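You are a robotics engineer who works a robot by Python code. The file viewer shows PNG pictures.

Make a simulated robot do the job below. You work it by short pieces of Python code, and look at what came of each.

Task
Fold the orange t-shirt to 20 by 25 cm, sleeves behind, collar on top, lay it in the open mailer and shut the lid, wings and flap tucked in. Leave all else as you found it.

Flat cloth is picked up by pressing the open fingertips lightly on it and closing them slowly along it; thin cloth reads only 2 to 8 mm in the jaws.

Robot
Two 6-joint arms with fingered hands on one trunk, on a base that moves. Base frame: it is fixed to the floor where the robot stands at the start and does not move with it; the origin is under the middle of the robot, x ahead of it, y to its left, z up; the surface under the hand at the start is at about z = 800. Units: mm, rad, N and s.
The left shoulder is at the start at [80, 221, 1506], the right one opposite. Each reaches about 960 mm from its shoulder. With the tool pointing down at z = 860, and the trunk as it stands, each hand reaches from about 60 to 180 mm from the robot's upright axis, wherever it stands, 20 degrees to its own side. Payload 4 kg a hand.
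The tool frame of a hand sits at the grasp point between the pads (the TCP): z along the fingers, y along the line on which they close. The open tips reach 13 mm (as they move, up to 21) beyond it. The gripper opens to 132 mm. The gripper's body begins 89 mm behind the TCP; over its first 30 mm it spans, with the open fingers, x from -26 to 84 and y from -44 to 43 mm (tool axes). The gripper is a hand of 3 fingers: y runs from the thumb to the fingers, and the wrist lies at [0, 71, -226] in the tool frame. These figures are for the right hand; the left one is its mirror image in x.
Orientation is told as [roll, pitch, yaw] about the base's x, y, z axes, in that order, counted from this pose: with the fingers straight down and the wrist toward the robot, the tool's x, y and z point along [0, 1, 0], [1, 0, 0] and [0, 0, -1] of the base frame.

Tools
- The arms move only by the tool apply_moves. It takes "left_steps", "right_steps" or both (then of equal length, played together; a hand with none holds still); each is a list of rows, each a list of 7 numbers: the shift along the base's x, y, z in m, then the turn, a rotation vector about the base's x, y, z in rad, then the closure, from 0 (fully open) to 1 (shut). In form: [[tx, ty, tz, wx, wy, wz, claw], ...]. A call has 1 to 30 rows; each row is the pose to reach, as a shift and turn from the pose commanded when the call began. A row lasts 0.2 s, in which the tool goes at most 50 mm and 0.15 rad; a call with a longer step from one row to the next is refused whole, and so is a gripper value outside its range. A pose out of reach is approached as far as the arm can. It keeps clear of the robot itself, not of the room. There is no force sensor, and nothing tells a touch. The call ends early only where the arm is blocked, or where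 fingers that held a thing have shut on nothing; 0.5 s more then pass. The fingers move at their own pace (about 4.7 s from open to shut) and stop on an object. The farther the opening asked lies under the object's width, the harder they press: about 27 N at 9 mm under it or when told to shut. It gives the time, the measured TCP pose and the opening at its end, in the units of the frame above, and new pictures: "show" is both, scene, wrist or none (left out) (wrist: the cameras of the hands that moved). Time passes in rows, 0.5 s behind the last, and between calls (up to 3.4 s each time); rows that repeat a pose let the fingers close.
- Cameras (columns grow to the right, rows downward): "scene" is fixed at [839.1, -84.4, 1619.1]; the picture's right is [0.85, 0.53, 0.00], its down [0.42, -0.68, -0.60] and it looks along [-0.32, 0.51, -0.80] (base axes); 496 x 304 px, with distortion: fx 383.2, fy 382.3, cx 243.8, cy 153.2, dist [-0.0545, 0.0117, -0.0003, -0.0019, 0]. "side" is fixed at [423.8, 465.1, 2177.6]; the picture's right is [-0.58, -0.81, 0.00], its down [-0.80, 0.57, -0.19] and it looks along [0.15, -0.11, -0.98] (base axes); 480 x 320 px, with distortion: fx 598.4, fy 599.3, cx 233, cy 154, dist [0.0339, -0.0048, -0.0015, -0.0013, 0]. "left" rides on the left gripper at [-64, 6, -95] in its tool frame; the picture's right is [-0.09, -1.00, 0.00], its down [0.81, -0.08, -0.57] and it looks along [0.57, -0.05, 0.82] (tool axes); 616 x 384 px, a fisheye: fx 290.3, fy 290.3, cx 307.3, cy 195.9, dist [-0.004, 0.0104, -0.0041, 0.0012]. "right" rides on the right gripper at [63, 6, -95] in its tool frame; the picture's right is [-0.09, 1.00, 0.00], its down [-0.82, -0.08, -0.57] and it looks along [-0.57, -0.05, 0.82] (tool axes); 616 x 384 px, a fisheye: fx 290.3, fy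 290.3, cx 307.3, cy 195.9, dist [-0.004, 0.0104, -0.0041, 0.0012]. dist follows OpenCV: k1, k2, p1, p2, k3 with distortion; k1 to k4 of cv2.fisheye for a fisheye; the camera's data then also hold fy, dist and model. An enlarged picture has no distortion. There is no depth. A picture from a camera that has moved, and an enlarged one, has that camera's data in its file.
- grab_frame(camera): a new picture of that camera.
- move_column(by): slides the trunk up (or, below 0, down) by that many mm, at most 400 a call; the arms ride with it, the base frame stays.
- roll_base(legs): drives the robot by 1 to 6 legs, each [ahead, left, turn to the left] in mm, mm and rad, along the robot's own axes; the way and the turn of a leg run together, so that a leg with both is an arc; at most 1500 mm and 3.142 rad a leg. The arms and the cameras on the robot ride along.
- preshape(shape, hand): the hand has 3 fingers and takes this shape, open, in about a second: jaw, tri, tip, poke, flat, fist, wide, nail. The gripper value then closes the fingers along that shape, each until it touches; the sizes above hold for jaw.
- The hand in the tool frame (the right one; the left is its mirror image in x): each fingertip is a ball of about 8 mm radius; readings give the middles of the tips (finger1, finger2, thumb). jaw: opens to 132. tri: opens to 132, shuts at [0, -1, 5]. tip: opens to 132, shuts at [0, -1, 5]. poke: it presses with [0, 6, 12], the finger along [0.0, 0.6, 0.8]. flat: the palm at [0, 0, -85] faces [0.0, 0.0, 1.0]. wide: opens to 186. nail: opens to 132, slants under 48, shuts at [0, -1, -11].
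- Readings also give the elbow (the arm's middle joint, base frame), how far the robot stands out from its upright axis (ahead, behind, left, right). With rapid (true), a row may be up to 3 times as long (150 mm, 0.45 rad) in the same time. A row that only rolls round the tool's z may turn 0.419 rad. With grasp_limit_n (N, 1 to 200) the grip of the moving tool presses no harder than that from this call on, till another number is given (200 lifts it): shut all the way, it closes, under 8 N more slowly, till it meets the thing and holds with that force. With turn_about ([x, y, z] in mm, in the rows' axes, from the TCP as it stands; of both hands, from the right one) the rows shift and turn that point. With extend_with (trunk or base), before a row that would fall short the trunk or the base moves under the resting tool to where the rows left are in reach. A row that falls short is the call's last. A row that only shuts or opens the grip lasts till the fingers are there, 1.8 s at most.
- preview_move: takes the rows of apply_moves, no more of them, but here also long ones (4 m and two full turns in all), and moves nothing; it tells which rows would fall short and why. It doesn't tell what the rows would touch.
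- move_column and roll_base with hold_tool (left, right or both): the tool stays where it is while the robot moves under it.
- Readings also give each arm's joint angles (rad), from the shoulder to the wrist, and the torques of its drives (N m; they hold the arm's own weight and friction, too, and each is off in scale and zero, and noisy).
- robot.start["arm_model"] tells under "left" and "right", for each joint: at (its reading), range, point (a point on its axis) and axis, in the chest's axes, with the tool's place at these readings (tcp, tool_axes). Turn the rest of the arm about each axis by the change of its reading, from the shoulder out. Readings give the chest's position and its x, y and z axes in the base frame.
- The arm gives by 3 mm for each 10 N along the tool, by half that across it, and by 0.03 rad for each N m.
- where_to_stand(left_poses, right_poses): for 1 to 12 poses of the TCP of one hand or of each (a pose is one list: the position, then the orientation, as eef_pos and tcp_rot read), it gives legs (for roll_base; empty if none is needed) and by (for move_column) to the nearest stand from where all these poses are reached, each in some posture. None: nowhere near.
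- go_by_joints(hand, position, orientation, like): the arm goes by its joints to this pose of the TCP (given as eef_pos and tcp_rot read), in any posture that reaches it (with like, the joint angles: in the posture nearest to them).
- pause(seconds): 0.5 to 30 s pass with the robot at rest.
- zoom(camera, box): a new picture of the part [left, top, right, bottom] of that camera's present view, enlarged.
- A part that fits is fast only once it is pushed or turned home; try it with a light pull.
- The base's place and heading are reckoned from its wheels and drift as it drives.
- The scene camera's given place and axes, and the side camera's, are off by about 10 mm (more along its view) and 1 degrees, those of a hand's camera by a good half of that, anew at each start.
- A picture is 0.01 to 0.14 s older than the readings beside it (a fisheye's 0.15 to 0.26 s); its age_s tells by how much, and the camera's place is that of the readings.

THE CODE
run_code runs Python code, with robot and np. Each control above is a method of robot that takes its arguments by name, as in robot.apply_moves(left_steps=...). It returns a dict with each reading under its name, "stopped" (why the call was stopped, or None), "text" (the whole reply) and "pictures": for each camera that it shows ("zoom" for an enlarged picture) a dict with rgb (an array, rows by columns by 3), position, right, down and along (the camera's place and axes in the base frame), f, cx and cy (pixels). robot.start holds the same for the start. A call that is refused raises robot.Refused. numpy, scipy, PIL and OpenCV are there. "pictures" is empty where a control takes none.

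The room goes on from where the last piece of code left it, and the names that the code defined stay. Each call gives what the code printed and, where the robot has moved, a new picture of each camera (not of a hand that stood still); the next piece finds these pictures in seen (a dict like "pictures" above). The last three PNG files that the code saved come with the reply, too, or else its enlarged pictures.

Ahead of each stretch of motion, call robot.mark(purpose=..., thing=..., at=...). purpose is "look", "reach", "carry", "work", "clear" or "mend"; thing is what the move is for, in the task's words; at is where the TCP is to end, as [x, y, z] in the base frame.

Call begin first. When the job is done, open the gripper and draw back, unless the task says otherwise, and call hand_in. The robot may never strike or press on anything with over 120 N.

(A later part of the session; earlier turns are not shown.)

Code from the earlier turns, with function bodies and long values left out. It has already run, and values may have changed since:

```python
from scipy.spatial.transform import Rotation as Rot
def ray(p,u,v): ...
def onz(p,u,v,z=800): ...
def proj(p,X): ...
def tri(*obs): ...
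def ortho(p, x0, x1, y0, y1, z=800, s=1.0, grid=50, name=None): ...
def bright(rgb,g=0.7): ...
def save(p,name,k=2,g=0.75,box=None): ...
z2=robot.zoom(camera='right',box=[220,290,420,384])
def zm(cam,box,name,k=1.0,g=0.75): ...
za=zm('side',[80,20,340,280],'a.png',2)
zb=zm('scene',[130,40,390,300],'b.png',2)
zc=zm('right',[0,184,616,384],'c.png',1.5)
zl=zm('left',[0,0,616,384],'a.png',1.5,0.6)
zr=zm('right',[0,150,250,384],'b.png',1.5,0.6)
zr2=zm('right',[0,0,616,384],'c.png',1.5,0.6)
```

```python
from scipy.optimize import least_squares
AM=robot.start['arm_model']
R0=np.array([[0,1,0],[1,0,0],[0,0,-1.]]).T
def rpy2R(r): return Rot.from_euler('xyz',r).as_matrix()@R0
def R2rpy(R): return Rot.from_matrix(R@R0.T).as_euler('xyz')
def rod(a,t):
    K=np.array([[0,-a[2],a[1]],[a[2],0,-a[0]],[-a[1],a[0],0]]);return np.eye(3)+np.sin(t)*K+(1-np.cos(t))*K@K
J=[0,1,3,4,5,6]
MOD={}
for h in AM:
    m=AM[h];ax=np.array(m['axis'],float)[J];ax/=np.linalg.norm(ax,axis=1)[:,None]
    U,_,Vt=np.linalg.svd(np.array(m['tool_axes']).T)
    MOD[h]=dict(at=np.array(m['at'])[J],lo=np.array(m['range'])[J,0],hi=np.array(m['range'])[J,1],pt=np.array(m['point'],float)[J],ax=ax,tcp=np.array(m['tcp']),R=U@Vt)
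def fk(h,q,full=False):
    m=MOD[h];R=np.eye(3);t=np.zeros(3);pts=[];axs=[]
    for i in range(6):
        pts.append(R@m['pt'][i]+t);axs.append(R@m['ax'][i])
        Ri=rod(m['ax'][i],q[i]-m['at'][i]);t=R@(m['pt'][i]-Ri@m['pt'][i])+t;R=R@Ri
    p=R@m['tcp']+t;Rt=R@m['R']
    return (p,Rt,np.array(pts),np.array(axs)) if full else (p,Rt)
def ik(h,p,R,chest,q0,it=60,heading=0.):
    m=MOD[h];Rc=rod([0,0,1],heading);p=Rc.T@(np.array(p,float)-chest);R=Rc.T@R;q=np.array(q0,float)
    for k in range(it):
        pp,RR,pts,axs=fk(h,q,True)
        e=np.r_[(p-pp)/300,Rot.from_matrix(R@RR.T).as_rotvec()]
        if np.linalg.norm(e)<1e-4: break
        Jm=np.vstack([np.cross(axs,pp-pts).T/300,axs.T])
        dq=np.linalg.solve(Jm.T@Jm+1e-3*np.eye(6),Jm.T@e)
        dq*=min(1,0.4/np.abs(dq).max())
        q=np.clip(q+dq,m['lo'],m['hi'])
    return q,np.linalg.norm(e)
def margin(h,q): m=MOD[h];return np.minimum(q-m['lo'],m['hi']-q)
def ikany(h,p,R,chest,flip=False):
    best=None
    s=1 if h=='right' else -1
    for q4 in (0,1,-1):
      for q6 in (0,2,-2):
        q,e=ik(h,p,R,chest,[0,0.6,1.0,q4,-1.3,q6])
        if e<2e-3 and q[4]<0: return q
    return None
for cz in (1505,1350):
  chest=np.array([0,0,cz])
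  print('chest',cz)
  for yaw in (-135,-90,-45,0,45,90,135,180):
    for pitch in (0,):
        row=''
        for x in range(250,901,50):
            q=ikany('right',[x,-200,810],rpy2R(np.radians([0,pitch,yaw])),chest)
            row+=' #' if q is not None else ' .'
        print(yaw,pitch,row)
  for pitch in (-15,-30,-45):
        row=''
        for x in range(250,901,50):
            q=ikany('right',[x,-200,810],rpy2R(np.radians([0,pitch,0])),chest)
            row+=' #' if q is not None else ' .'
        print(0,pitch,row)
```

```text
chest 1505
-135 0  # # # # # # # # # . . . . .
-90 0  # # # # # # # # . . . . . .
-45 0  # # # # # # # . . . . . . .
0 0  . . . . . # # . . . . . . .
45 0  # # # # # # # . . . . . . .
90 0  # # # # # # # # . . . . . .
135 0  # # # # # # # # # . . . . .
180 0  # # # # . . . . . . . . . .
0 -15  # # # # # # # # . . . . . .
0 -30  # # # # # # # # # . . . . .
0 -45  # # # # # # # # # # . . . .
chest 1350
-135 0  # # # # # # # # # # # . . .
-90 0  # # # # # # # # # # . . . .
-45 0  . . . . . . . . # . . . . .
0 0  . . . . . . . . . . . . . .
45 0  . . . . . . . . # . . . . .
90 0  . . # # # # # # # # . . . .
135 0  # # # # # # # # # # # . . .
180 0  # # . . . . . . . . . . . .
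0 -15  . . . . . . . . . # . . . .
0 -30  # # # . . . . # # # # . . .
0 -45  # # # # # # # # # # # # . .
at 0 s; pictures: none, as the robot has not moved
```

```python
from scipy.spatial.transform import Slerp
ST={'r':robot.start}
CMD={};GR={'left':0.,'right':0.}
def meas(h): r=ST['r'];return np.array(r[h+'_eef_pos'],float),rpy2R(r[h+'_tcp_rot'])
def sync(hs=('left','right')):
    for h in hs: CMD[h]=meas(h)
sync()
def Q(h): return np.array(ST['r'][h+'_joint angles'])[J]
def chest(): return np.array(ST['r']['chest position'],float)
def head(): return ST['r']['robot x, y, heading'][2]
def rep(r=None):
    r=r or ST['r']
    print('t',r['clock'],'stopped',r['stopped'],'base',r['robot x, y, heading'],'chest',r['chest position'])
    for h in ('left','right'):
        print(' ',h,r[h+'_eef_pos'],np.degrees(r[h+'_tcp_rot']),'w',r[h+'_grip_width'],'q',np.round(r[h+'_joint angles'],2).tolist(),'cmd',CMD[h][0])
def D(r=0,p=0,y=0): return rpy2R(np.radians([r,p,y]))
def W(w): return float(np.clip(1-w/132.,0,1))
def path(start,wps,v=40.,w=0.12,n=None,ease=True,smooth=0.12):
    """start=(p,R,g); wps list of (p,R,g) (None keeps). Returns a dense timed path sampler in rows."""
    P=[np.array(start[0],float)];Rs=[start[1]];G=[start[2]]
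    for q in wps:
        P.append(P[-1] if q[0] is None else np.array(q[0],float));Rs.append(Rs[-1] if q[1] is None else q[1]);G.append(G[-1] if q[2] is None else q[2])
    d=[max(np.linalg.norm(P[i+1]-P[i])/v,Rot.from_matrix(Rs[i+1]@Rs[i].T).magnitude()/w,1e-3) for i in range(len(wps))]
    return P,Rs,G,np.array(d)
def sample(P,Rs,G,d,n=None,ease=True):
    T=np.r_[0,np.cumsum(d)];tot=T[-1]
    if n is None: n=int(np.ceil(tot+(2 if ease and tot>2 else 0)))
    n=max(n,1)
    vel=np.ones(n)
    if ease and n>=5: vel[0]=vel[-1]=0.35;vel[1]=vel[-2]=0.75
    s=np.cumsum(vel)/vel.sum()*tot;s[-1]=tot
    sl=Slerp(T,Rot.from_matrix(np.array(Rs)));P=np.array(P)
    return [(np.array([np.interp(t,T,P[:,k]) for k in range(3)]),sl(min(t,tot)).as_matrix(),float(np.interp(t,T,G))) for t in s]
def plan(L=None,R=None,v=40.,w=0.12,n=None,ease=True,start=None):
    ps={}
    for h,wps in (('left',L),('right',R)):
        if wps:
            s=(start[h][-1] if start and h in start else (*CMD[h],GR[h]))
            ps[h]=path(s,wps,v,w)
    if len(ps)==2 and len(L)==len(R):
        d=np.maximum(ps['left'][3],ps['right'][3]);ps={h:(*ps[h][:3],d) for h in ps}
    if n is None:
        tot=max(p[3].sum() for p in ps.values());n=int(np.ceil(tot+(2 if ease and tot>2 else 0)))
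    return {h:sample(*ps[h],n=n,ease=ease) for h in ps}
def cat(*pls):
    out={}
    hs=set(h for p in pls for h in p)
    for h in hs:
        out[h]=[]
        for p in pls:
            n=len(next(iter(p.values())))
            out[h]+=p[h] if h in p else [out[h][-1] if out[h] else (*CMD[h],GR[h])]*n
    return out
def check(pl,ch=None,verbose=True,q0=None):
    ok=True;out={}
    for h,rows in pl.items():
        q=Q(h) if q0 is None else q0[h];mm=9;bad=[];mj=0;lowel=1e9;wj=None
        for i,(p,R,g) in enumerate(rows):
            q2,e=ik(h,p,R,chest() if ch is None else np.array(ch,float),q,heading=head())
            if e>5e-3: bad.append((i,round(e,3)))
            mj=max(mj,np.abs(q2-q).max());q=q2
            if margin(h,q).min()<mm: mm=margin(h,q).min();wj=(i,int(margin(h,q).argmin()))
        out[h]=q
        if verbose: print(h,len(rows),'rows bad',bad,'min margin %.2f'%mm,wj,'max dq %.2f'%mj,'q',np.round(q,2).tolist())
        ok&=not bad
    check.q=out
    return ok
def steps(pl,a=0,b=None):
    kw={}
    for h,rows in pl.items():
        p0,R0_=CMD[h]
        kw[h+'_steps']=[[*map(float,(p-p0)/1000),*map(float,Rot.from_matrix(R@R0_.T).as_rotvec()),float(g)] for p,R,g in rows[a:b]]
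    return kw
def run(pl,force=False,**kw):
    if not check(pl,verbose=False) and not force:
        check(pl);raise RuntimeError('not reachable')
    n=len(next(iter(pl.values())));k=int(np.ceil(n/30));per=int(np.ceil(n/k))
    for a in range(0,n,per):
        b=min(n,a+per)
        r=robot.apply_moves(**steps(pl,a,b),**kw);ST['r']=r
        for h in pl: CMD[h]=pl[h][b-1][:2];GR[h]=pl[h][b-1][2]
        if r['stopped']:
            print(r['text']);sync(list(pl));rep();raise RuntimeError('stopped')
    rep();return r
def roll(legs,**kw):
    r=robot.roll_base(legs=legs,**kw);ST['r']=r;sync();rep();return r
def column(by,**kw):
    r=robot.move_column(by=by,**kw);ST['r']=r;sync();rep();return r
def mark(purpose,thing,at): robot.mark(purpose=purpose,thing=thing,at=[float(a) for a in at])
mark('reach','orange t-shirt',[630,-205,926])
r=roll([[70,-240,0]]);print(r['text'])
```

```text
t 2.7 stopped None base [72.0, -238.3, -0.003] chest [72.7, -234.6, 1505.4]
  left [284.0, 387.4, 924.4] [-0.1  0.1  0. ] w 132.0 q [1.1, 0.19, 0.0, 1.52, -0.67, -1.97, -1.29] cmd [284.  387.4 924.4]
  right [635.1, -202.3, 926.3] [-0.2  0.1  0. ] w 132.0 q [-0.43, 0.74, 0.0, 0.64, 0.3, -2.02, 0.47] cmd [ 635.1 -202.3  926.3]
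clock: 2.7
left_eef_pos: [284.0, 387.4, 924.4]
left_tcp_rot: [-0.002, 0.002, 0.0]
left_grip_width: 132.0
left_shape: jaw
left_fingertips: [[-12.1, 74.7, 4.7], [12.4, 73.7, 5.0], [0.1, -75.2, 4.0]]
left_joint angles: [1.103, 0.187, 0.0, 1.518, -0.672, -1.97, -1.288]
left_joint torques: [-0.2, 11.87, 1.4, 7.01, -0.63, -0.29, 0.03]
left_elbow: [198.0, 78.0, 1144.0]
right_eef_pos: [635.1, -202.3, 926.3]
right_tcp_rot: [-0.003, 0.002, 0.0]
right_grip_width: 132.0
right_shape: jaw
right_fingertips: [[11.7, 74.5, 4.9], [-11.4, 74.0, 5.6], [0.3, -75.2, 3.7]]
right_joint angles: [-0.431, 0.74, 0.0, 0.644, 0.302, -2.018, 0.471]
right_joint torques: [0.69, 22.35, 0.44, 7.53, 0.16, -0.55, -0.04]
right_elbow: [405.0, -342.0, 1254.0]
trunk travel left (down, up): [-758.0, 82.0]
robot x, y, heading: [72.0, -238.3, -0.003]
stands out: [700.0, 290.0, 680.0, 310.0]
chest position: [72.7, -234.6, 1505.4]
chest axes: [[1.0, 0.0004, -0.0021], [-0.0004, 1.0, -0.0025], [0.0021, 0.0025, 1.0]]
at 3 s; pictures: scene, right, left, side
```

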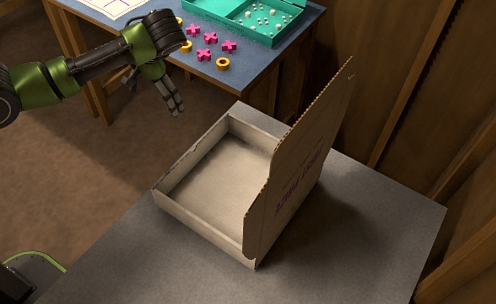

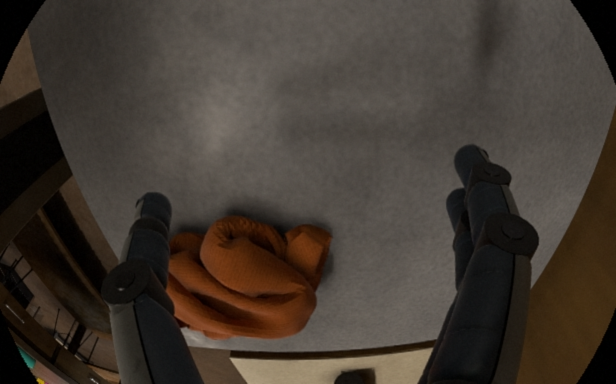

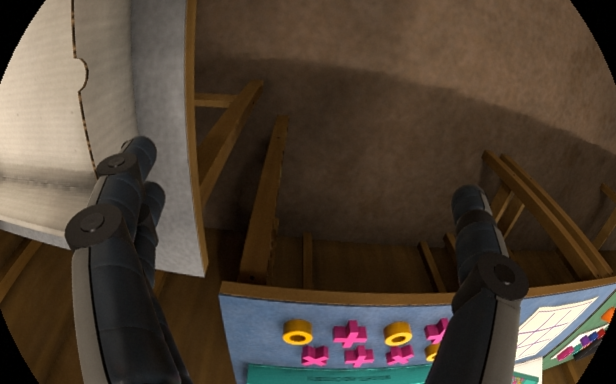

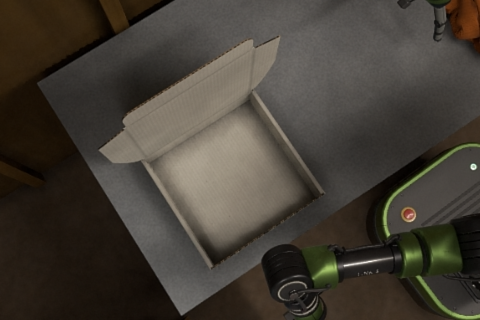

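```python
h1=zm('right',[150,190,350,360],'a.png',2,0.7)
h1w=zm('right',[0,0,616,384],None)
l1w=zm('left',[0,0,616,384],'c.png',2)
l1=zm('left',[0,0,250,280],'b.png',2)
```

```text
at 3 s; pictures: a.png, c.png, b.png
```

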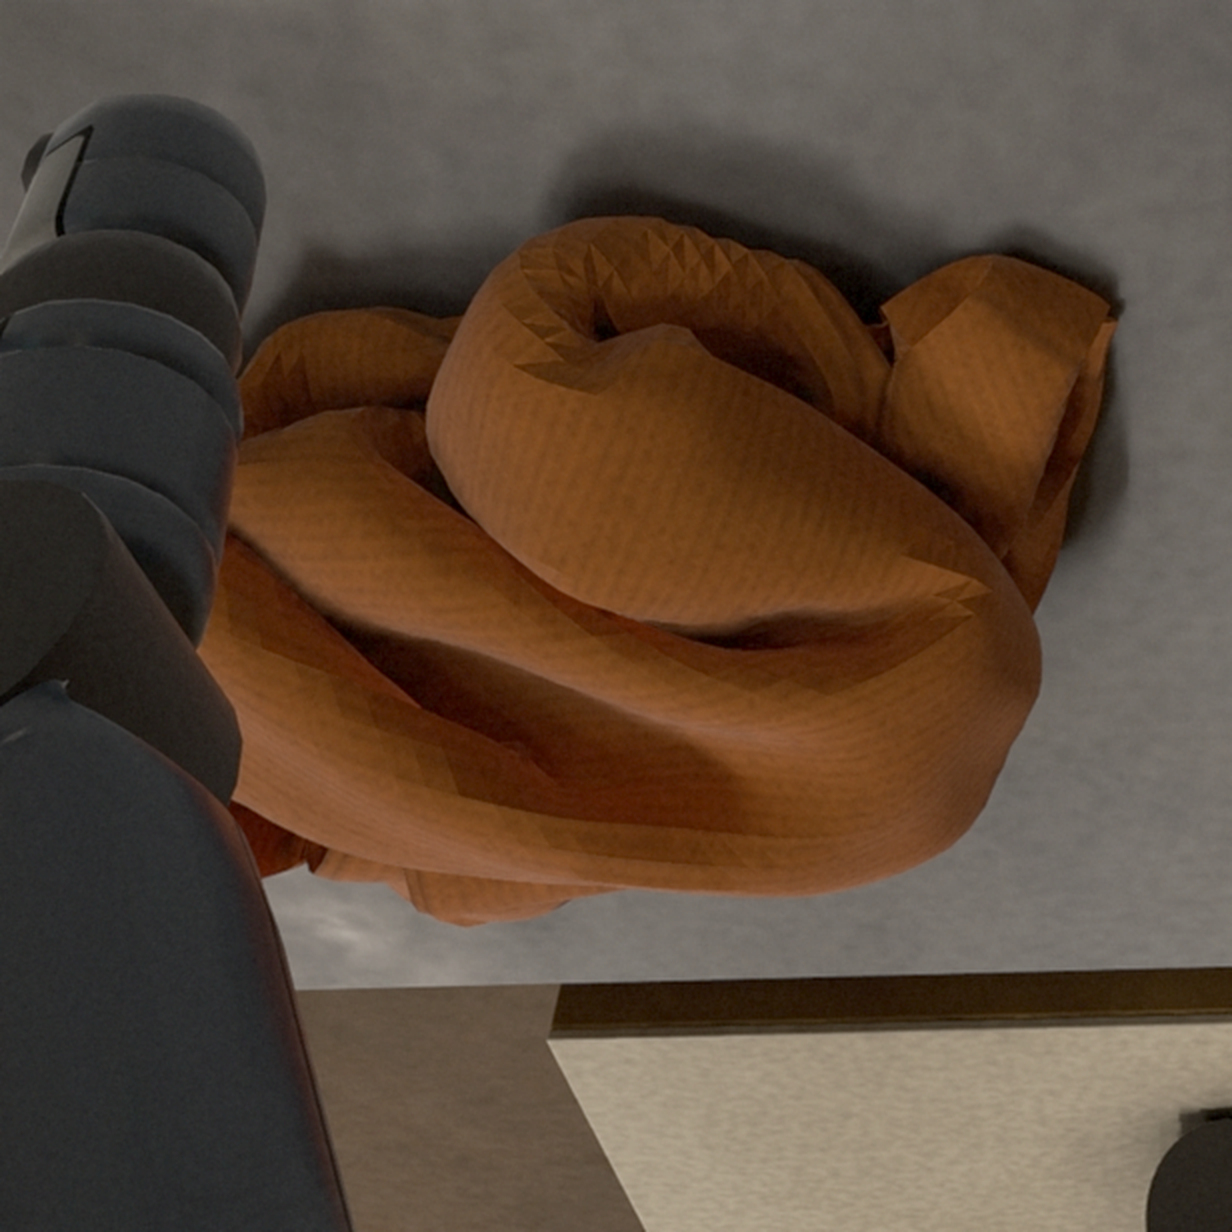

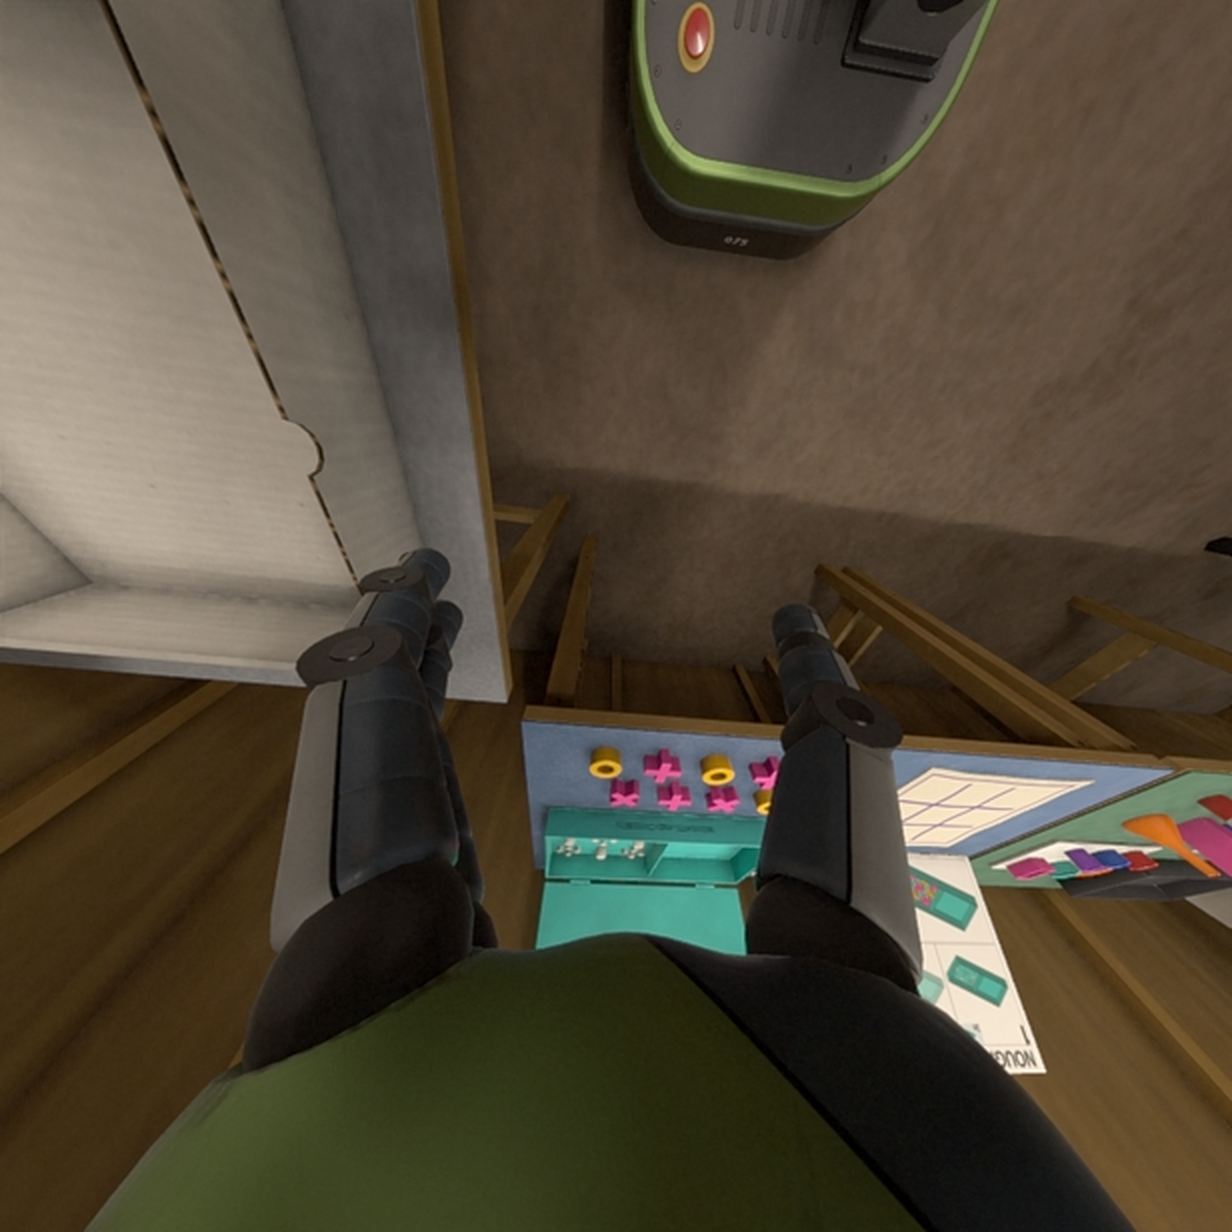

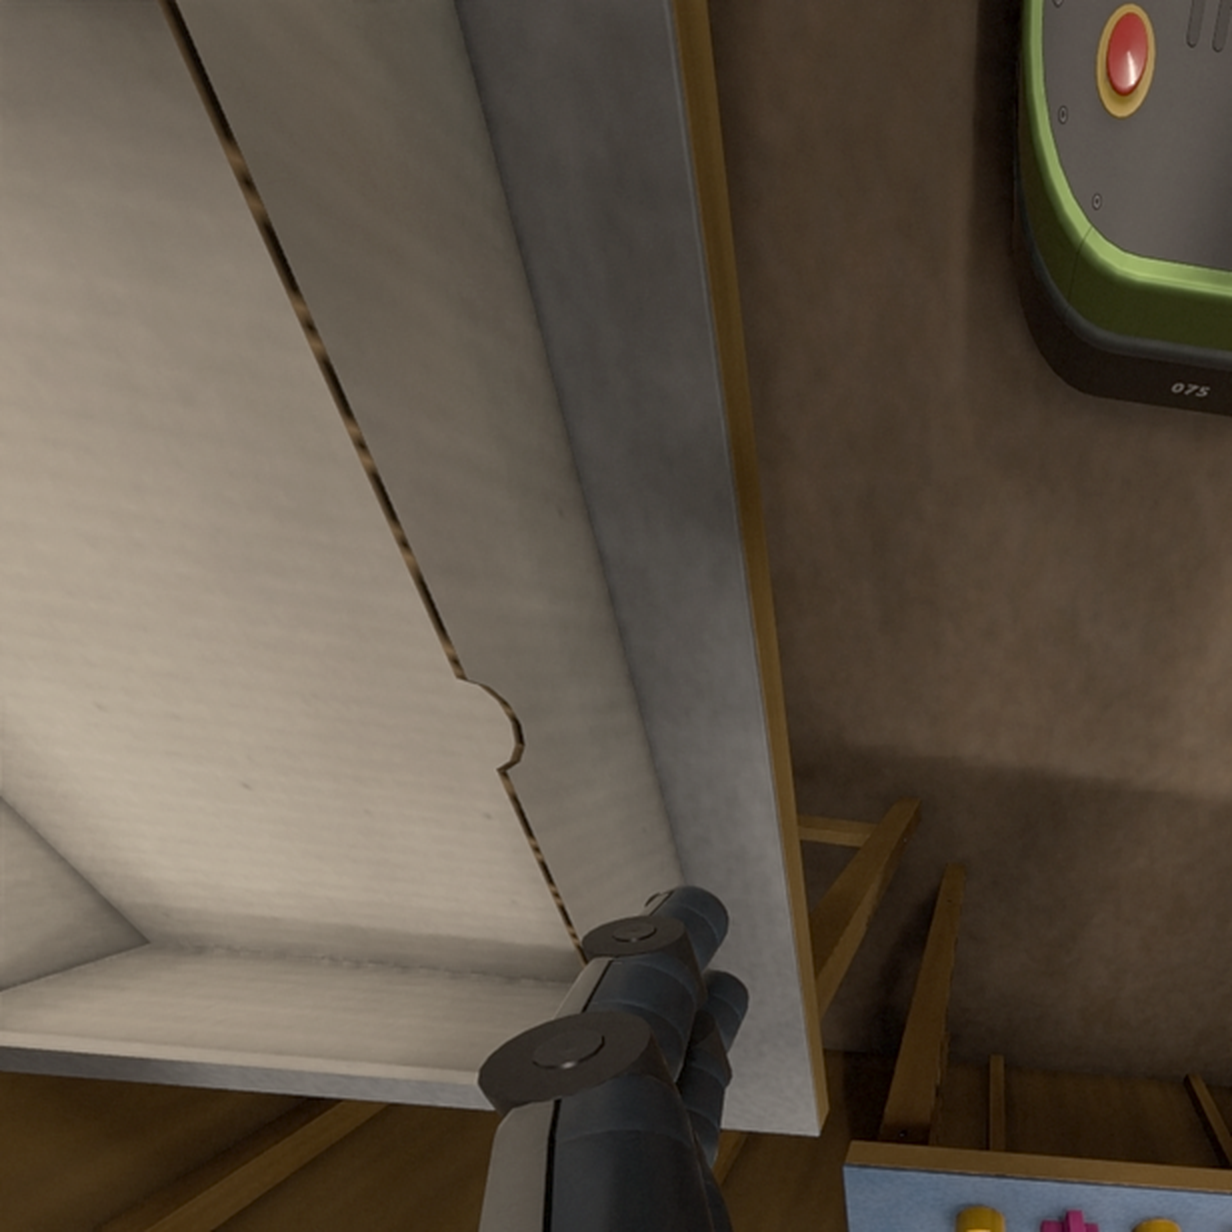

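```python
pl=plan(L=[([330,220,1000],D(0,-25,45),W(95)),([430,20,1060],D(0,-15,90),W(60))],
        R=[([560,-300,990],D(0,-25,-45),W(95)),([450,-430,1020],D(0,-10,-90),W(60))],v=35)
check(pl)
print(robot.preview_move(**steps(pl))['text'])
for h in pl: print(np.degrees(R2rpy(pl[h][-1][1])),pl[h][-1][1])
```

```text
left 17 rows bad [(1, np.float64(0.049)), (2, np.float64(0.134)), (3, np.float64(0.21)), (4, np.float64(0.274)), (5, np.float64(0.322)), (6, np.float64(0.345)), (7, np.float64(0.341)), (8, np.float64(0.332)), (9, np.float64(0.406)), (10, np.float64(0.45)), (11, np.float64(0.459)), (12, np.float64(0.435)), (13, np.float64(0.385)), (14, np.float64(0.32)), (15, np.float64(0.266)), (16, np.float64(0.241))] min margin 0.00 (1, 4) max dq 0.29 q [0.17, -0.14, 2.34, 0.54, -2.01, 1.73]
right 17 rows bad [(0, np.float64(0.029)), (1, np.float64(0.086)), (2, np.float64(0.116)), (3, np.float64(0.12)), (4, np.float64(0.108)), (5, np.float64(0.086)), (6, np.float64(0.058)), (7, np.float64(0.025))] min margin 0.00 (0, 4) max dq 0.20 q [0.01, -0.15, 2.21, 0.58, -1.99, 1.82]
left hand would fall short: row 2, 3, 4, 5, 6, 7, 8, 9, 10, 11, 12, 13, 14, 15, 16, 17 (row 2: joint 5 at its end (1 is at the shoulder); short by 12.0 mm and 0.052 rad; no clear posture reaches the last pose from here; it does with the base 0.0 mm ahead and 200.0 to the left; it does with the tool turned by [0.192, -0.175, -0.052] rad about the base axes; with extend_with the robot looks for a place from which the rows are in reach)
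right hand would fall short: row 1, 2, 3, 4, 5, 6, 7, 8, 9, 10, 11, 12, 13, 14, 15, 16, 17 (row 1: joint 5 at its end (1 is at the shoulder); short by 6.0 mm and 0.035 rad; another posture of the arm reaches the last pose; with extend_with the robot looks for a place from which the rows are in reach)
left fingertips at the last pose, as now bent (base frame): [[441.0, 91.0, 1076.0], [417.0, 91.0, 1076.0], [429.0, -53.0, 1038.0]]
right fingertips at the last pose, as now bent (base frame): [[461.0, -506.0, 1029.0], [437.0, -506.0, 1029.0], [449.0, -359.0, 1004.0]]
[  0. -15.  90.] [[-1.   0.  -0. ]
 [ 0.   1.   0.3]
 [ 0.   0.3 -1. ]]
[  0. -10. -90.] [[ 1.   0.  -0. ]
 [-0.  -1.  -0.2]
 [-0.   0.2 -1. ]]
at 3 s; pictures: scene, side
```

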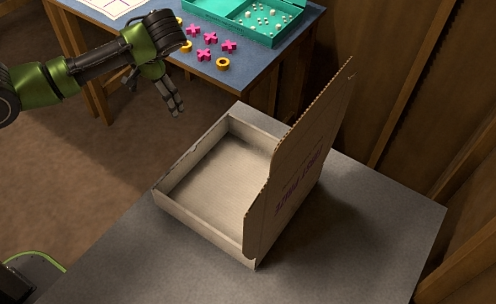

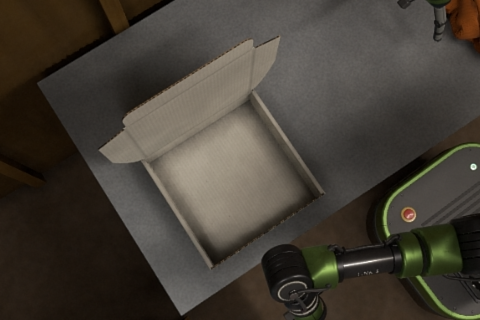

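```python
def O(yaw,fwd=0,side=0):
    return rod([1,0,0],np.radians(side))@rod([0,1,0],-np.radians(fwd))@rod([0,0,1],np.radians(yaw))@R0
def wfk(h,q,ch=None):
    p,R,pts,_=fk(h,q,True);Rc=rod([0,0,1],head());c=chest() if ch is None else np.array(ch,float)
    return Rc@p+c,Rc@R,pts@Rc.T+c
pl=plan(L=[([320,340,950],O(10,18),W(120)),([370,180,1010],O(50,28),W(90)),([440,20,1060],O(90,20,-10),W(60))],
        R=[([615,-230,950],O(-12,17),W(120)),([540,-320,995],O(-50,22),W(90)),([460,-430,1020],O(-90,12),W(60))],v=35)
check(pl)
print(robot.preview_move(**steps(pl))['text'])
```

```text
left 18 rows bad [(1, np.float64(0.007)), (2, np.float64(0.051)), (3, np.float64(0.082)), (4, np.float64(0.207)), (5, np.float64(0.33)), (6, np.float64(0.441)), (7, np.float64(0.53)), (8, np.float64(0.583)), (9, np.float64(0.586)), (10, np.float64(0.606)), (11, np.float64(0.597)), (12, np.float64(0.54)), (13, np.float64(0.444)), (14, np.float64(0.325)), (15, np.float64(0.193)), (16, np.float64(0.091)), (17, np.float64(0.043))] min margin 0.00 (1, 4) max dq 0.25 q [0.59, -0.28, 2.32, 1.06, -2.01, 1.4]
right 18 rows bad [(0, np.float64(0.027)), (1, np.float64(0.063)), (2, np.float64(0.055)), (3, np.float64(0.014)), (4, np.float64(0.008))] min margin 0.00 (0, 4) max dq 0.23 q [0.16, -0.26, 2.26, 0.75, -1.84, 1.6]
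left hand would fall short: row 3, 4, 5, 6, 7, 8, 9, 10, 11, 12, 13, 14, 15, 16, 17, 18 (row 3: joint 5 at its end (1 is at the shoulder); short by 22.0 mm and 0.122 rad; the last pose is in reach with the trunk moved by 50.0 mm; with extend_with the robot looks for a place from which the rows are in reach)
right hand would fall short: row 1, 2, 3, 4, 5, 6, 7, 8, 9, 10, 11, 12, 13, 14, 15, 16, 17, 18 (row 1: joint 5 at its end (1 is at the shoulder); short by 5.0 mm and 0.035 rad; another posture of the arm reaches the last pose; with extend_with the robot looks for a place from which the rows are in reach)
left fingertips at the last pose, as now bent (base frame): [[452.0, 91.0, 1048.0], [430.0, 90.0, 1040.0], [441.0, -56.0, 1071.0]]
right fingertips at the last pose, as now bent (base frame): [[472.0, -506.0, 1019.0], [448.0, -506.0, 1014.0], [460.0, -357.0, 1017.0]]
at 3 s; pictures: scene, side
```

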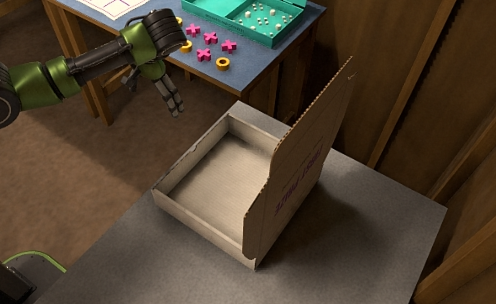

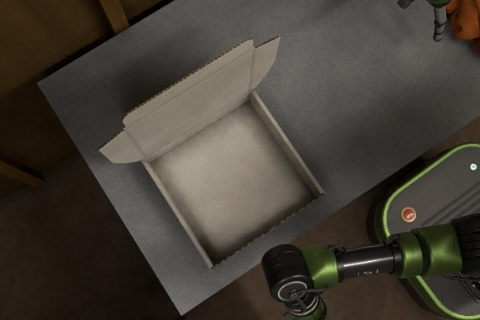

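```python
def ikq(h,p,R,q0=None,ch=None):
    c=chest() if ch is None else np.array(ch,float);q0=Q(h) if q0 is None else q0
    sols=[]
    for s in [q0]+[[a,0.5,1.3,q4,q5,q6] for a in (0,) for q4 in (0,1.2,-1.2,2.4,-2.4) for q5 in (-1.3,1.0) for q6 in (0,2,-2)]:
        q,e=ik(h,p,R,c,s,heading=head())
        if e<1e-3:
            if s is q0: return q
            sols.append(q)
    if not sols: return None
    return min(sols,key=lambda q:np.abs(q-q0).sum())
def jdense(h,wps,start=None,q0=None):
    """waypoints for plan(): joint-space interpolation between poses"""
    s=(*CMD[h],GR[h]) if start is None else start
    q=Q(h) if q0 is None else q0
    qs,_=ik(h,s[0],s[1],chest(),q,heading=head());g=s[2];out=[]
    p0,Ra,_=wfk(h,qs);dp=s[0]-p0;dR=Rot.from_matrix(s[1]@Ra.T).as_rotvec()
    for j,(p,R,g2) in enumerate(wps):
        q2=ikq(h,p,R,qs);assert q2 is not None,('no ik',p)
        g2=g if g2 is None else g2
        for t in np.linspace(0,1,13)[1:]:
            pp,RR,_=wfk(h,qs+(q2-qs)*t)
            if j==0: pp=pp+dp*(1-t);RR=Rot.from_rotvec(dR*(1-t)).as_matrix()@RR
            out.append((pp,RR,g+(g2-g)*t))
        out[-1]=(np.array(p,float),R,g2);qs=q2;g=g2
    return out
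def show(pl,k=2):
    for h in pl:
        print(h)
        for p,R,g in pl[h][::k]+[pl[h][-1]]: print('   ',p,'z',np.round(R[:,2],2).tolist(),'y',np.round(R[:,1],2).tolist(),round(132*(1-g)))
pl=plan(R=jdense('right',[([460,-430,1020],O(-90,12),W(60))]),v=35)
check(pl);show(pl)
t=robot.preview_move(**steps(pl))['text'];print(t)
```

```text
right 16 rows bad [] min margin 0.02 (0, 4) max dq 0.13 q [0.16, -0.26, 2.26, 0.75, -1.84, 1.6]
right
    [ 637.  -209.3  923.8] z [0.01, -0.0, -1.0] y [1.0, -0.04, 0.01] 130
    [ 643.6 -245.1  913.4] z [0.06, -0.01, -1.0] y [0.97, -0.23, 0.07] 122
    [ 639.7 -287.1  908.8] z [0.11, -0.02, -0.99] y [0.89, -0.43, 0.11] 112
    [ 624.3 -328.1  912. ] z [0.15, -0.03, -0.99] y [0.77, -0.62, 0.14] 102
    [ 596.7 -365.1  924.4] z [0.17, -0.04, -0.98] y [0.61, -0.78, 0.14] 92
    [ 559.2 -395.9  945.9] z [0.19, -0.04, -0.98] y [0.42, -0.9, 0.12] 82
    [ 513.2 -418.2  977.2] z [0.2, -0.03, -0.98] y [0.21, -0.97, 0.07] 71
    [ 468.8 -428.6 1012.6] z [0.21, -0.0, -0.98] y [0.03, -1.0, 0.01] 62
    [ 460. -430. 1020.] z [0.21, -0.0, -0.98] y [0.0, -1.0, 0.0] 60
every row is in reach
right fingertips at the last pose, as now bent (base frame): [[472.0, -506.0, 1019.0], [448.0, -506.0, 1014.0], [460.0, -357.0, 1017.0]]
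at 3 s; pictures: scene, side
```

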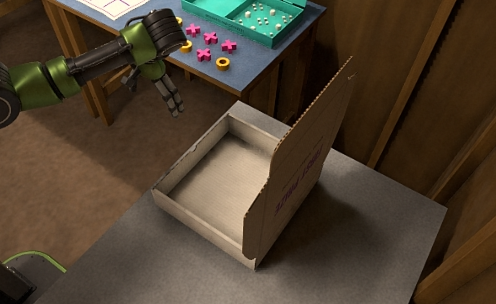

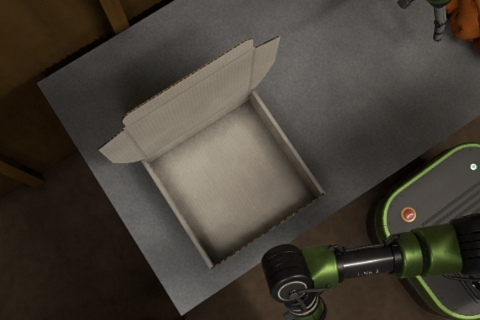

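```python
pl=plan(R=jdense('right',[([620,-310,970],O(-35,20),W(105)),([460,-430,1020],O(-90,12),W(60))]),v=35)
check(pl);print(min(p[2] for p,_,_ in pl['right']))
mark('reach','orange t-shirt',[460,-430,1020]);run(pl)
h2=zm('right',[120,0,500,300],'a.png',2,0.7)
```

```text
right 16 rows bad [] min margin 0.02 (0, 4) max dq 0.17 q [0.16, -0.26, 2.26, 0.75, -1.84, 1.6]
923.7433318812781
t 7.4 stopped None base [72.0, -238.3, -0.003] chest [71.1, -236.9, 1505.4]
  left [284.3, 386.2, 925.0] [-0.1  0.1  0. ] w 132.0 q [1.1, 0.19, 0.0, 1.51, -0.67, -1.97, -1.28] cmd [284.  387.4 924.4]
  right [458.6, -432.2, 1021.0] [ 12.1  -0.3 -90. ] w 59.4 q [0.17, -0.27, 0.0, 2.27, 0.75, -1.84, 1.6] cmd [ 460. -430. 1020.]
at 7 s; pictures: scene, right, side, a.png
```

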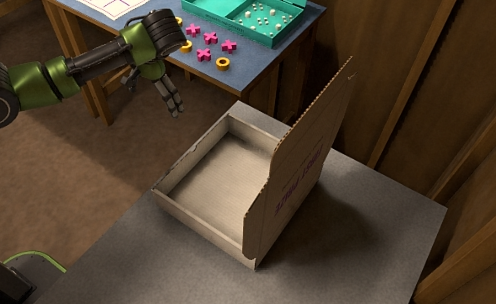

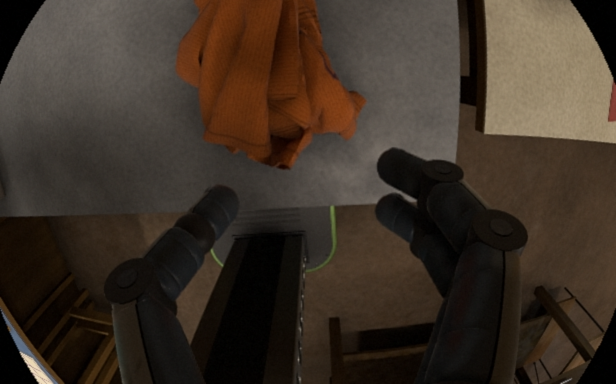

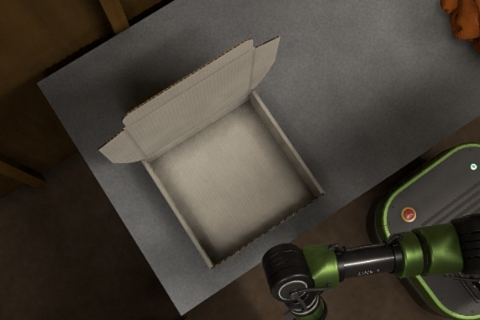

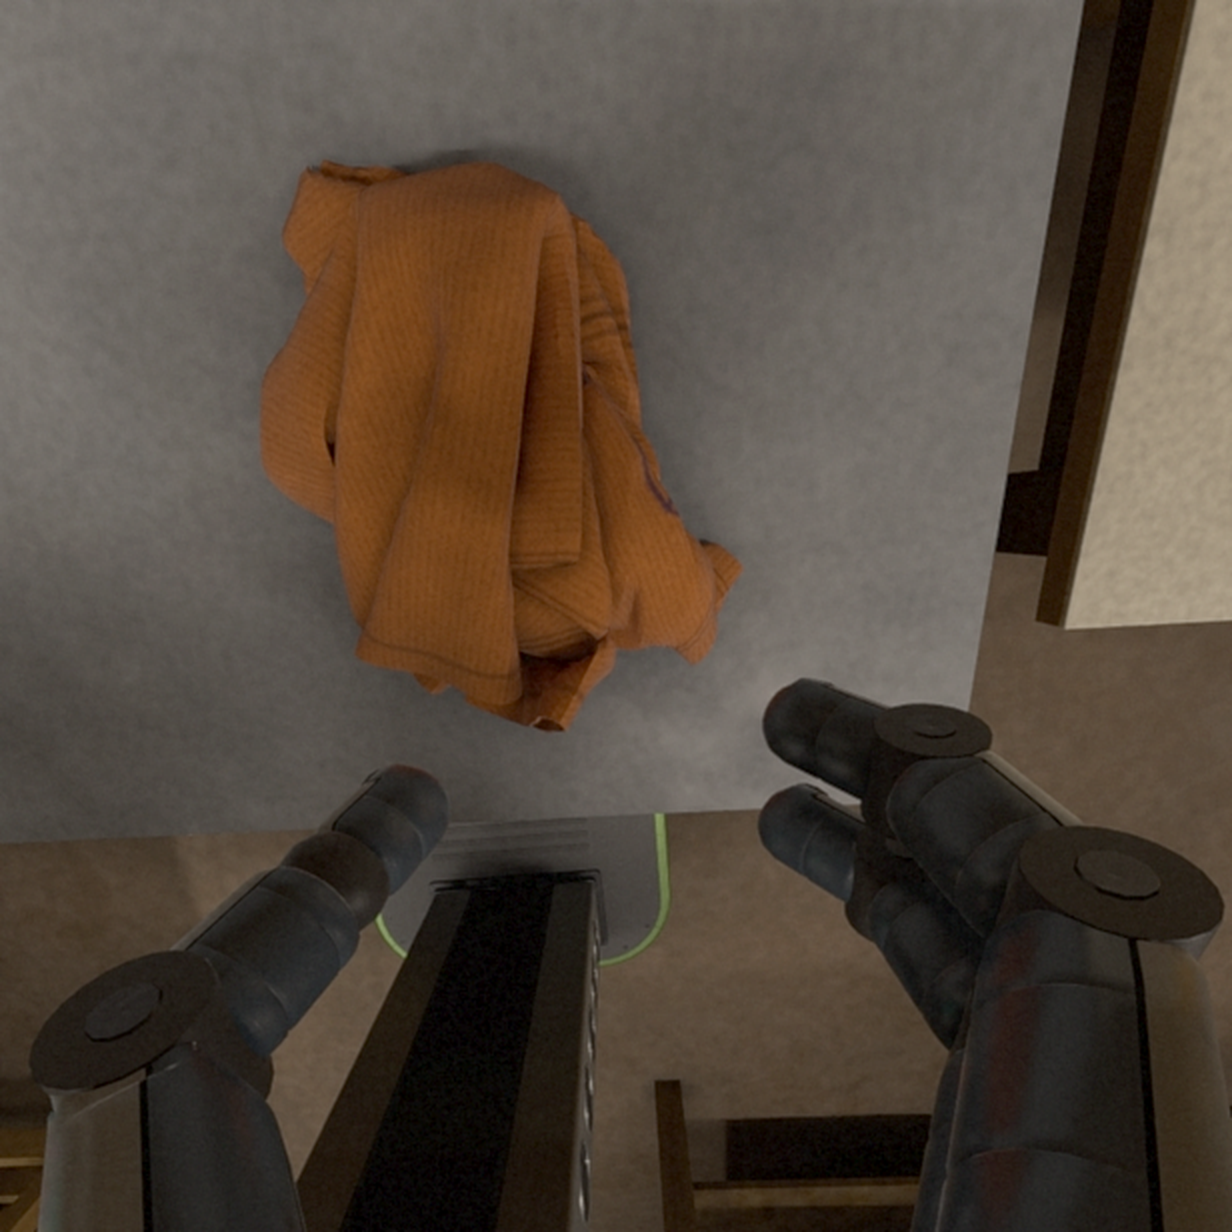

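```python
h2a=zm('right',[195,60,375,180],'a.png',2,0.65)
h2b=zm('right',[230,0,370,100],'b.png',2,0.65)
h2c=zm('right',[160,0,380,60],'c.png',2,0.65)
```

```text
at 7 s; pictures: a.png, b.png, c.png
```

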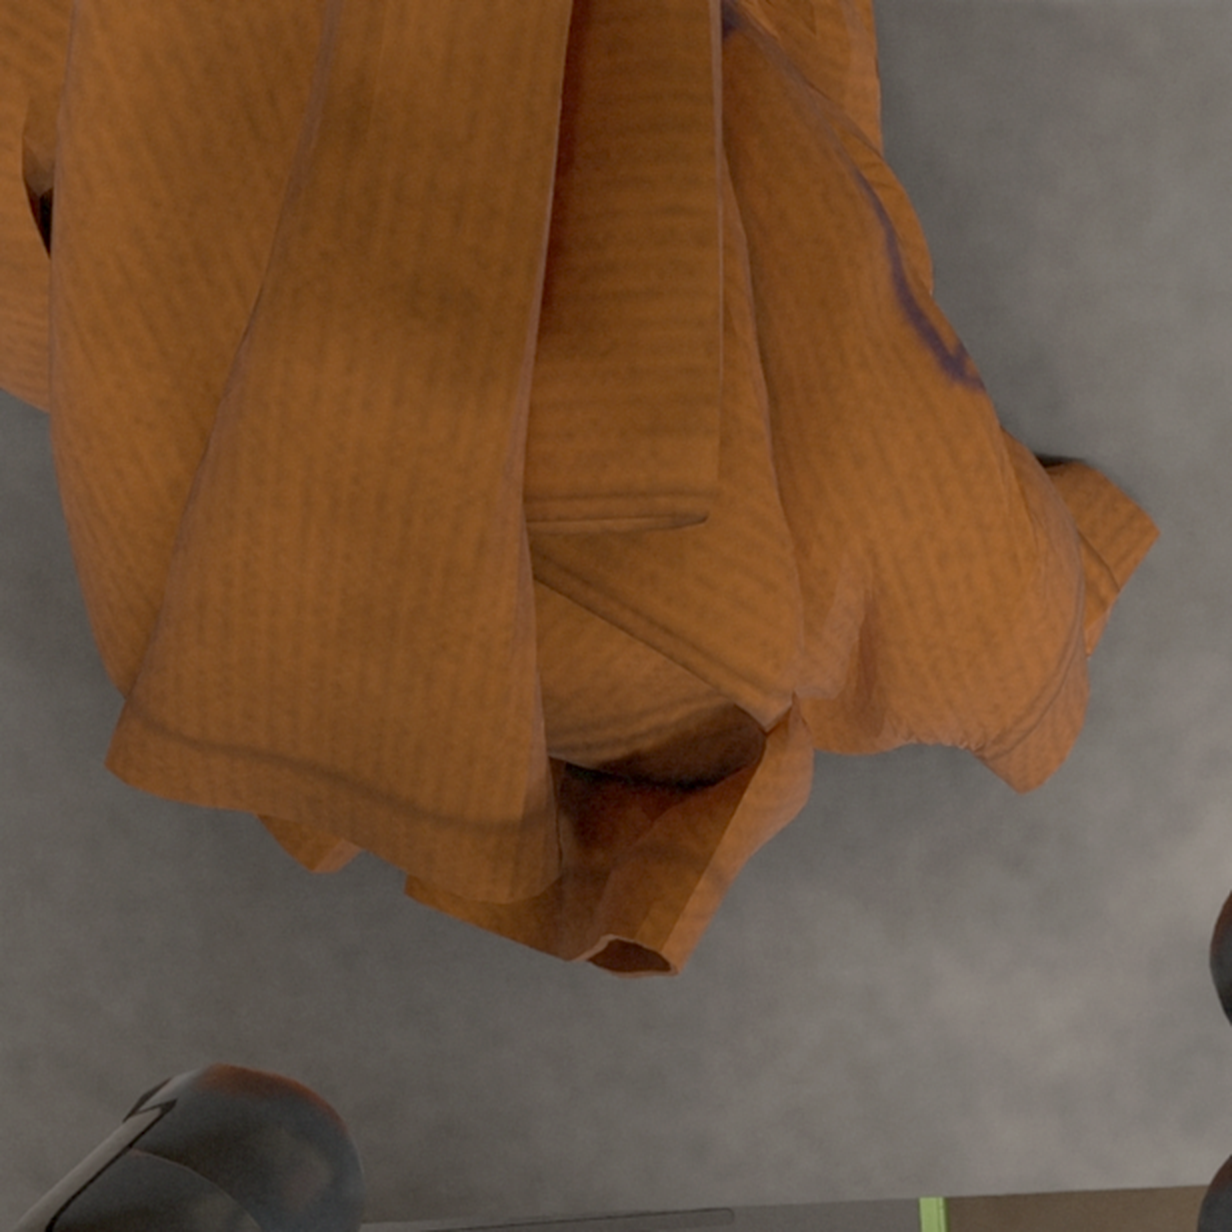

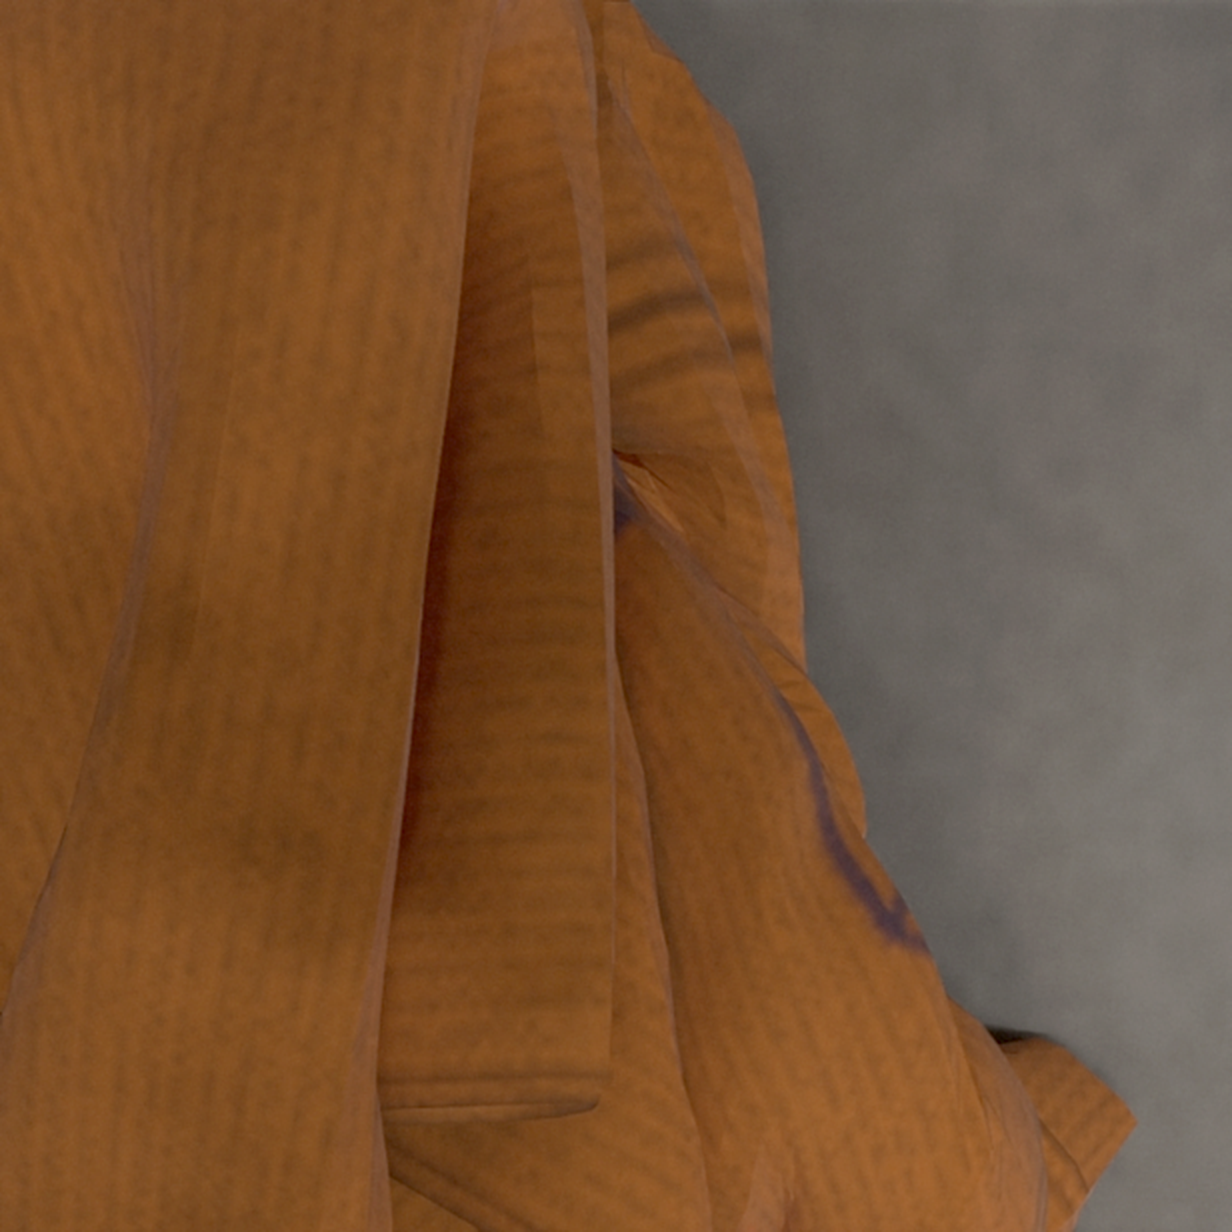

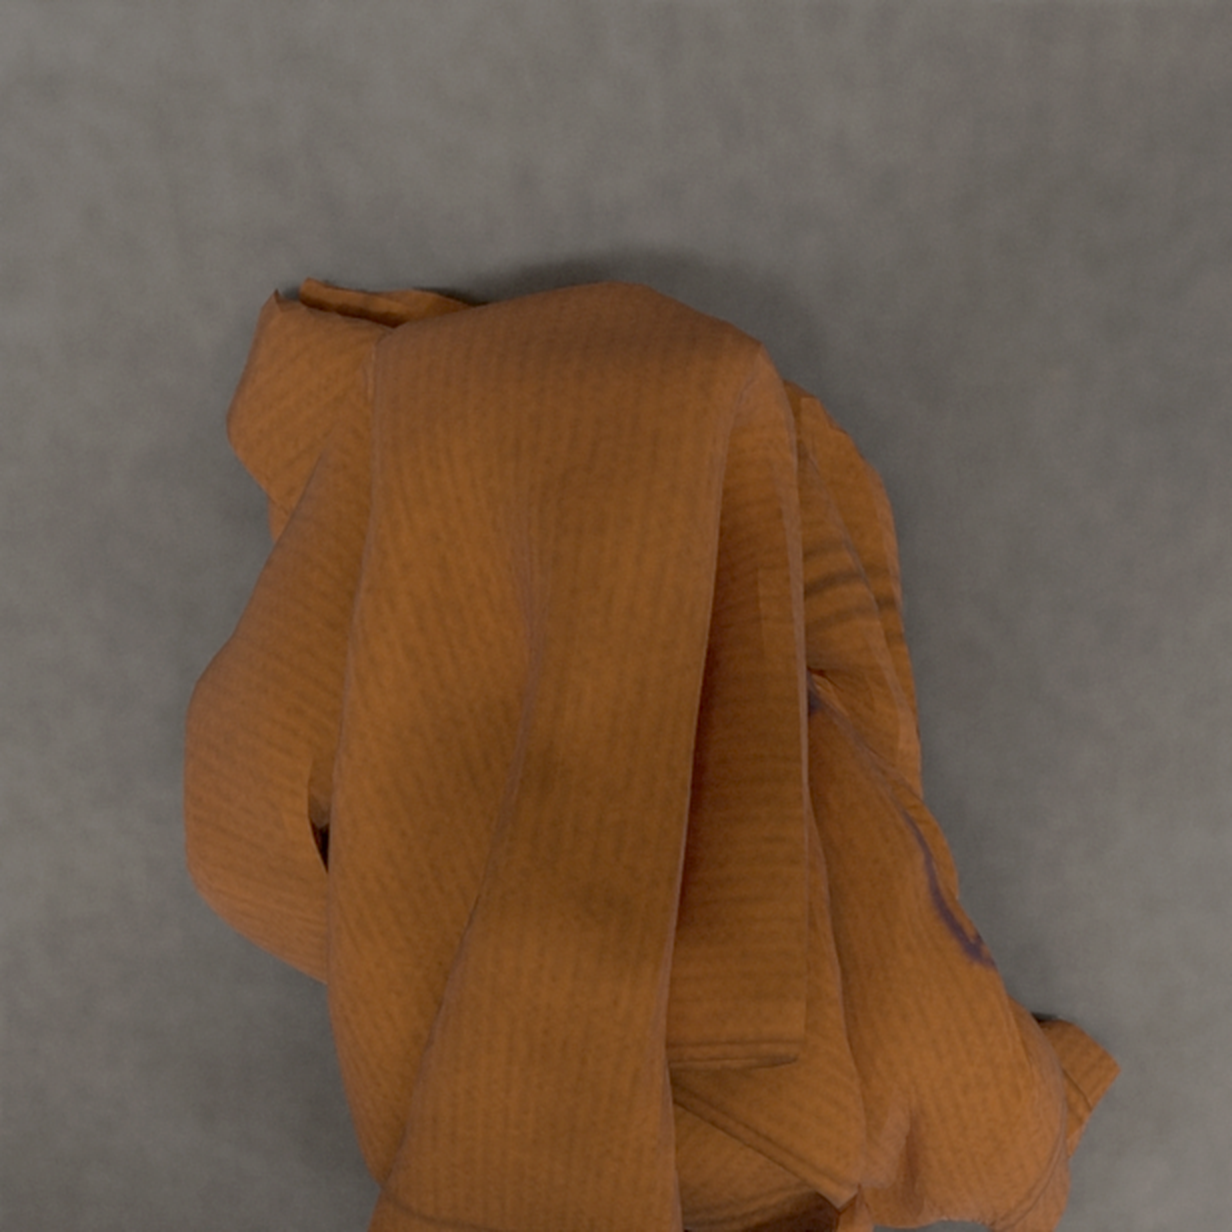

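```python
zz=z2['pictures']['zoom']
print('hem corner A',tri((h2a,110/2,765/2),(zz,207/1.5,577/1.5)))
print('hem corner A2',tri((h2a,110/2,765/2),(zz,178/1.5,648/1.5)))
print('hem corner B',tri((h2a,520/2,900/2),(zz,178/1.5,648/1.5)))
print('tip',tri((h2a,680/2,972/2),(zz,172/1.5,738/1.5)))
print('far sleeve',tri((h2c,275/2,292/2),(h1,1116/2,322/2)))
print('top far',tri((h2c,760/2,345/2),(h1,850/2,893/2)))
for uv in [(330,700),(330,780),(330,500),(715,500),(795,700)]:
    print(uv,[onz(h2a,uv[0]/2,uv[1]/2,z) for z in (840,870,900)])
save(zz,'a.png',2)
```

```text
hem corner A (array([ 460.5, -328.3,  857.2]), [3.6, 3.6])
hem corner A2 (array([ 457.8, -334.2,  875.2]), [2.1, 2.1])
hem corner B (array([ 436. , -388.4,  858.6]), [5.2, 5.2])
tip (array([ 430.3, -414.4,  879.7]), [6.6, 6.6])
far sleeve (array([ 639.3, -334.9,  810.7]), [7.9, 7.9])
top far (array([ 587.7, -428.1,  876.6]), [2.6, 2.6])
(330, 700) [array([ 461.3, -358.2,  840. ]), array([ 465.4, -366.5,  870. ]), array([ 469.4, -374.9,  900. ])]
(330, 780) [array([ 448.6, -355.7,  840. ]), array([ 454. , -364.4,  870. ]), array([ 459.4, -373. ,  900. ])]
(330, 500) [array([ 491.1, -363.9,  840. ]), array([ 492.1, -371.7,  870. ]), array([ 493. , -379.4,  900. ])]
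(715, 500) [array([ 485.8, -422.9,  840. ]), array([ 487.3, -424.5,  870. ]), array([ 488.8, -426.1,  900. ])]
(795, 700) [array([ 454.7, -432.5,  840. ]), array([ 459.5, -433.1,  870. ]), array([ 464.2, -433.7,  900. ])]
at 7 s; pictures: a.png
```

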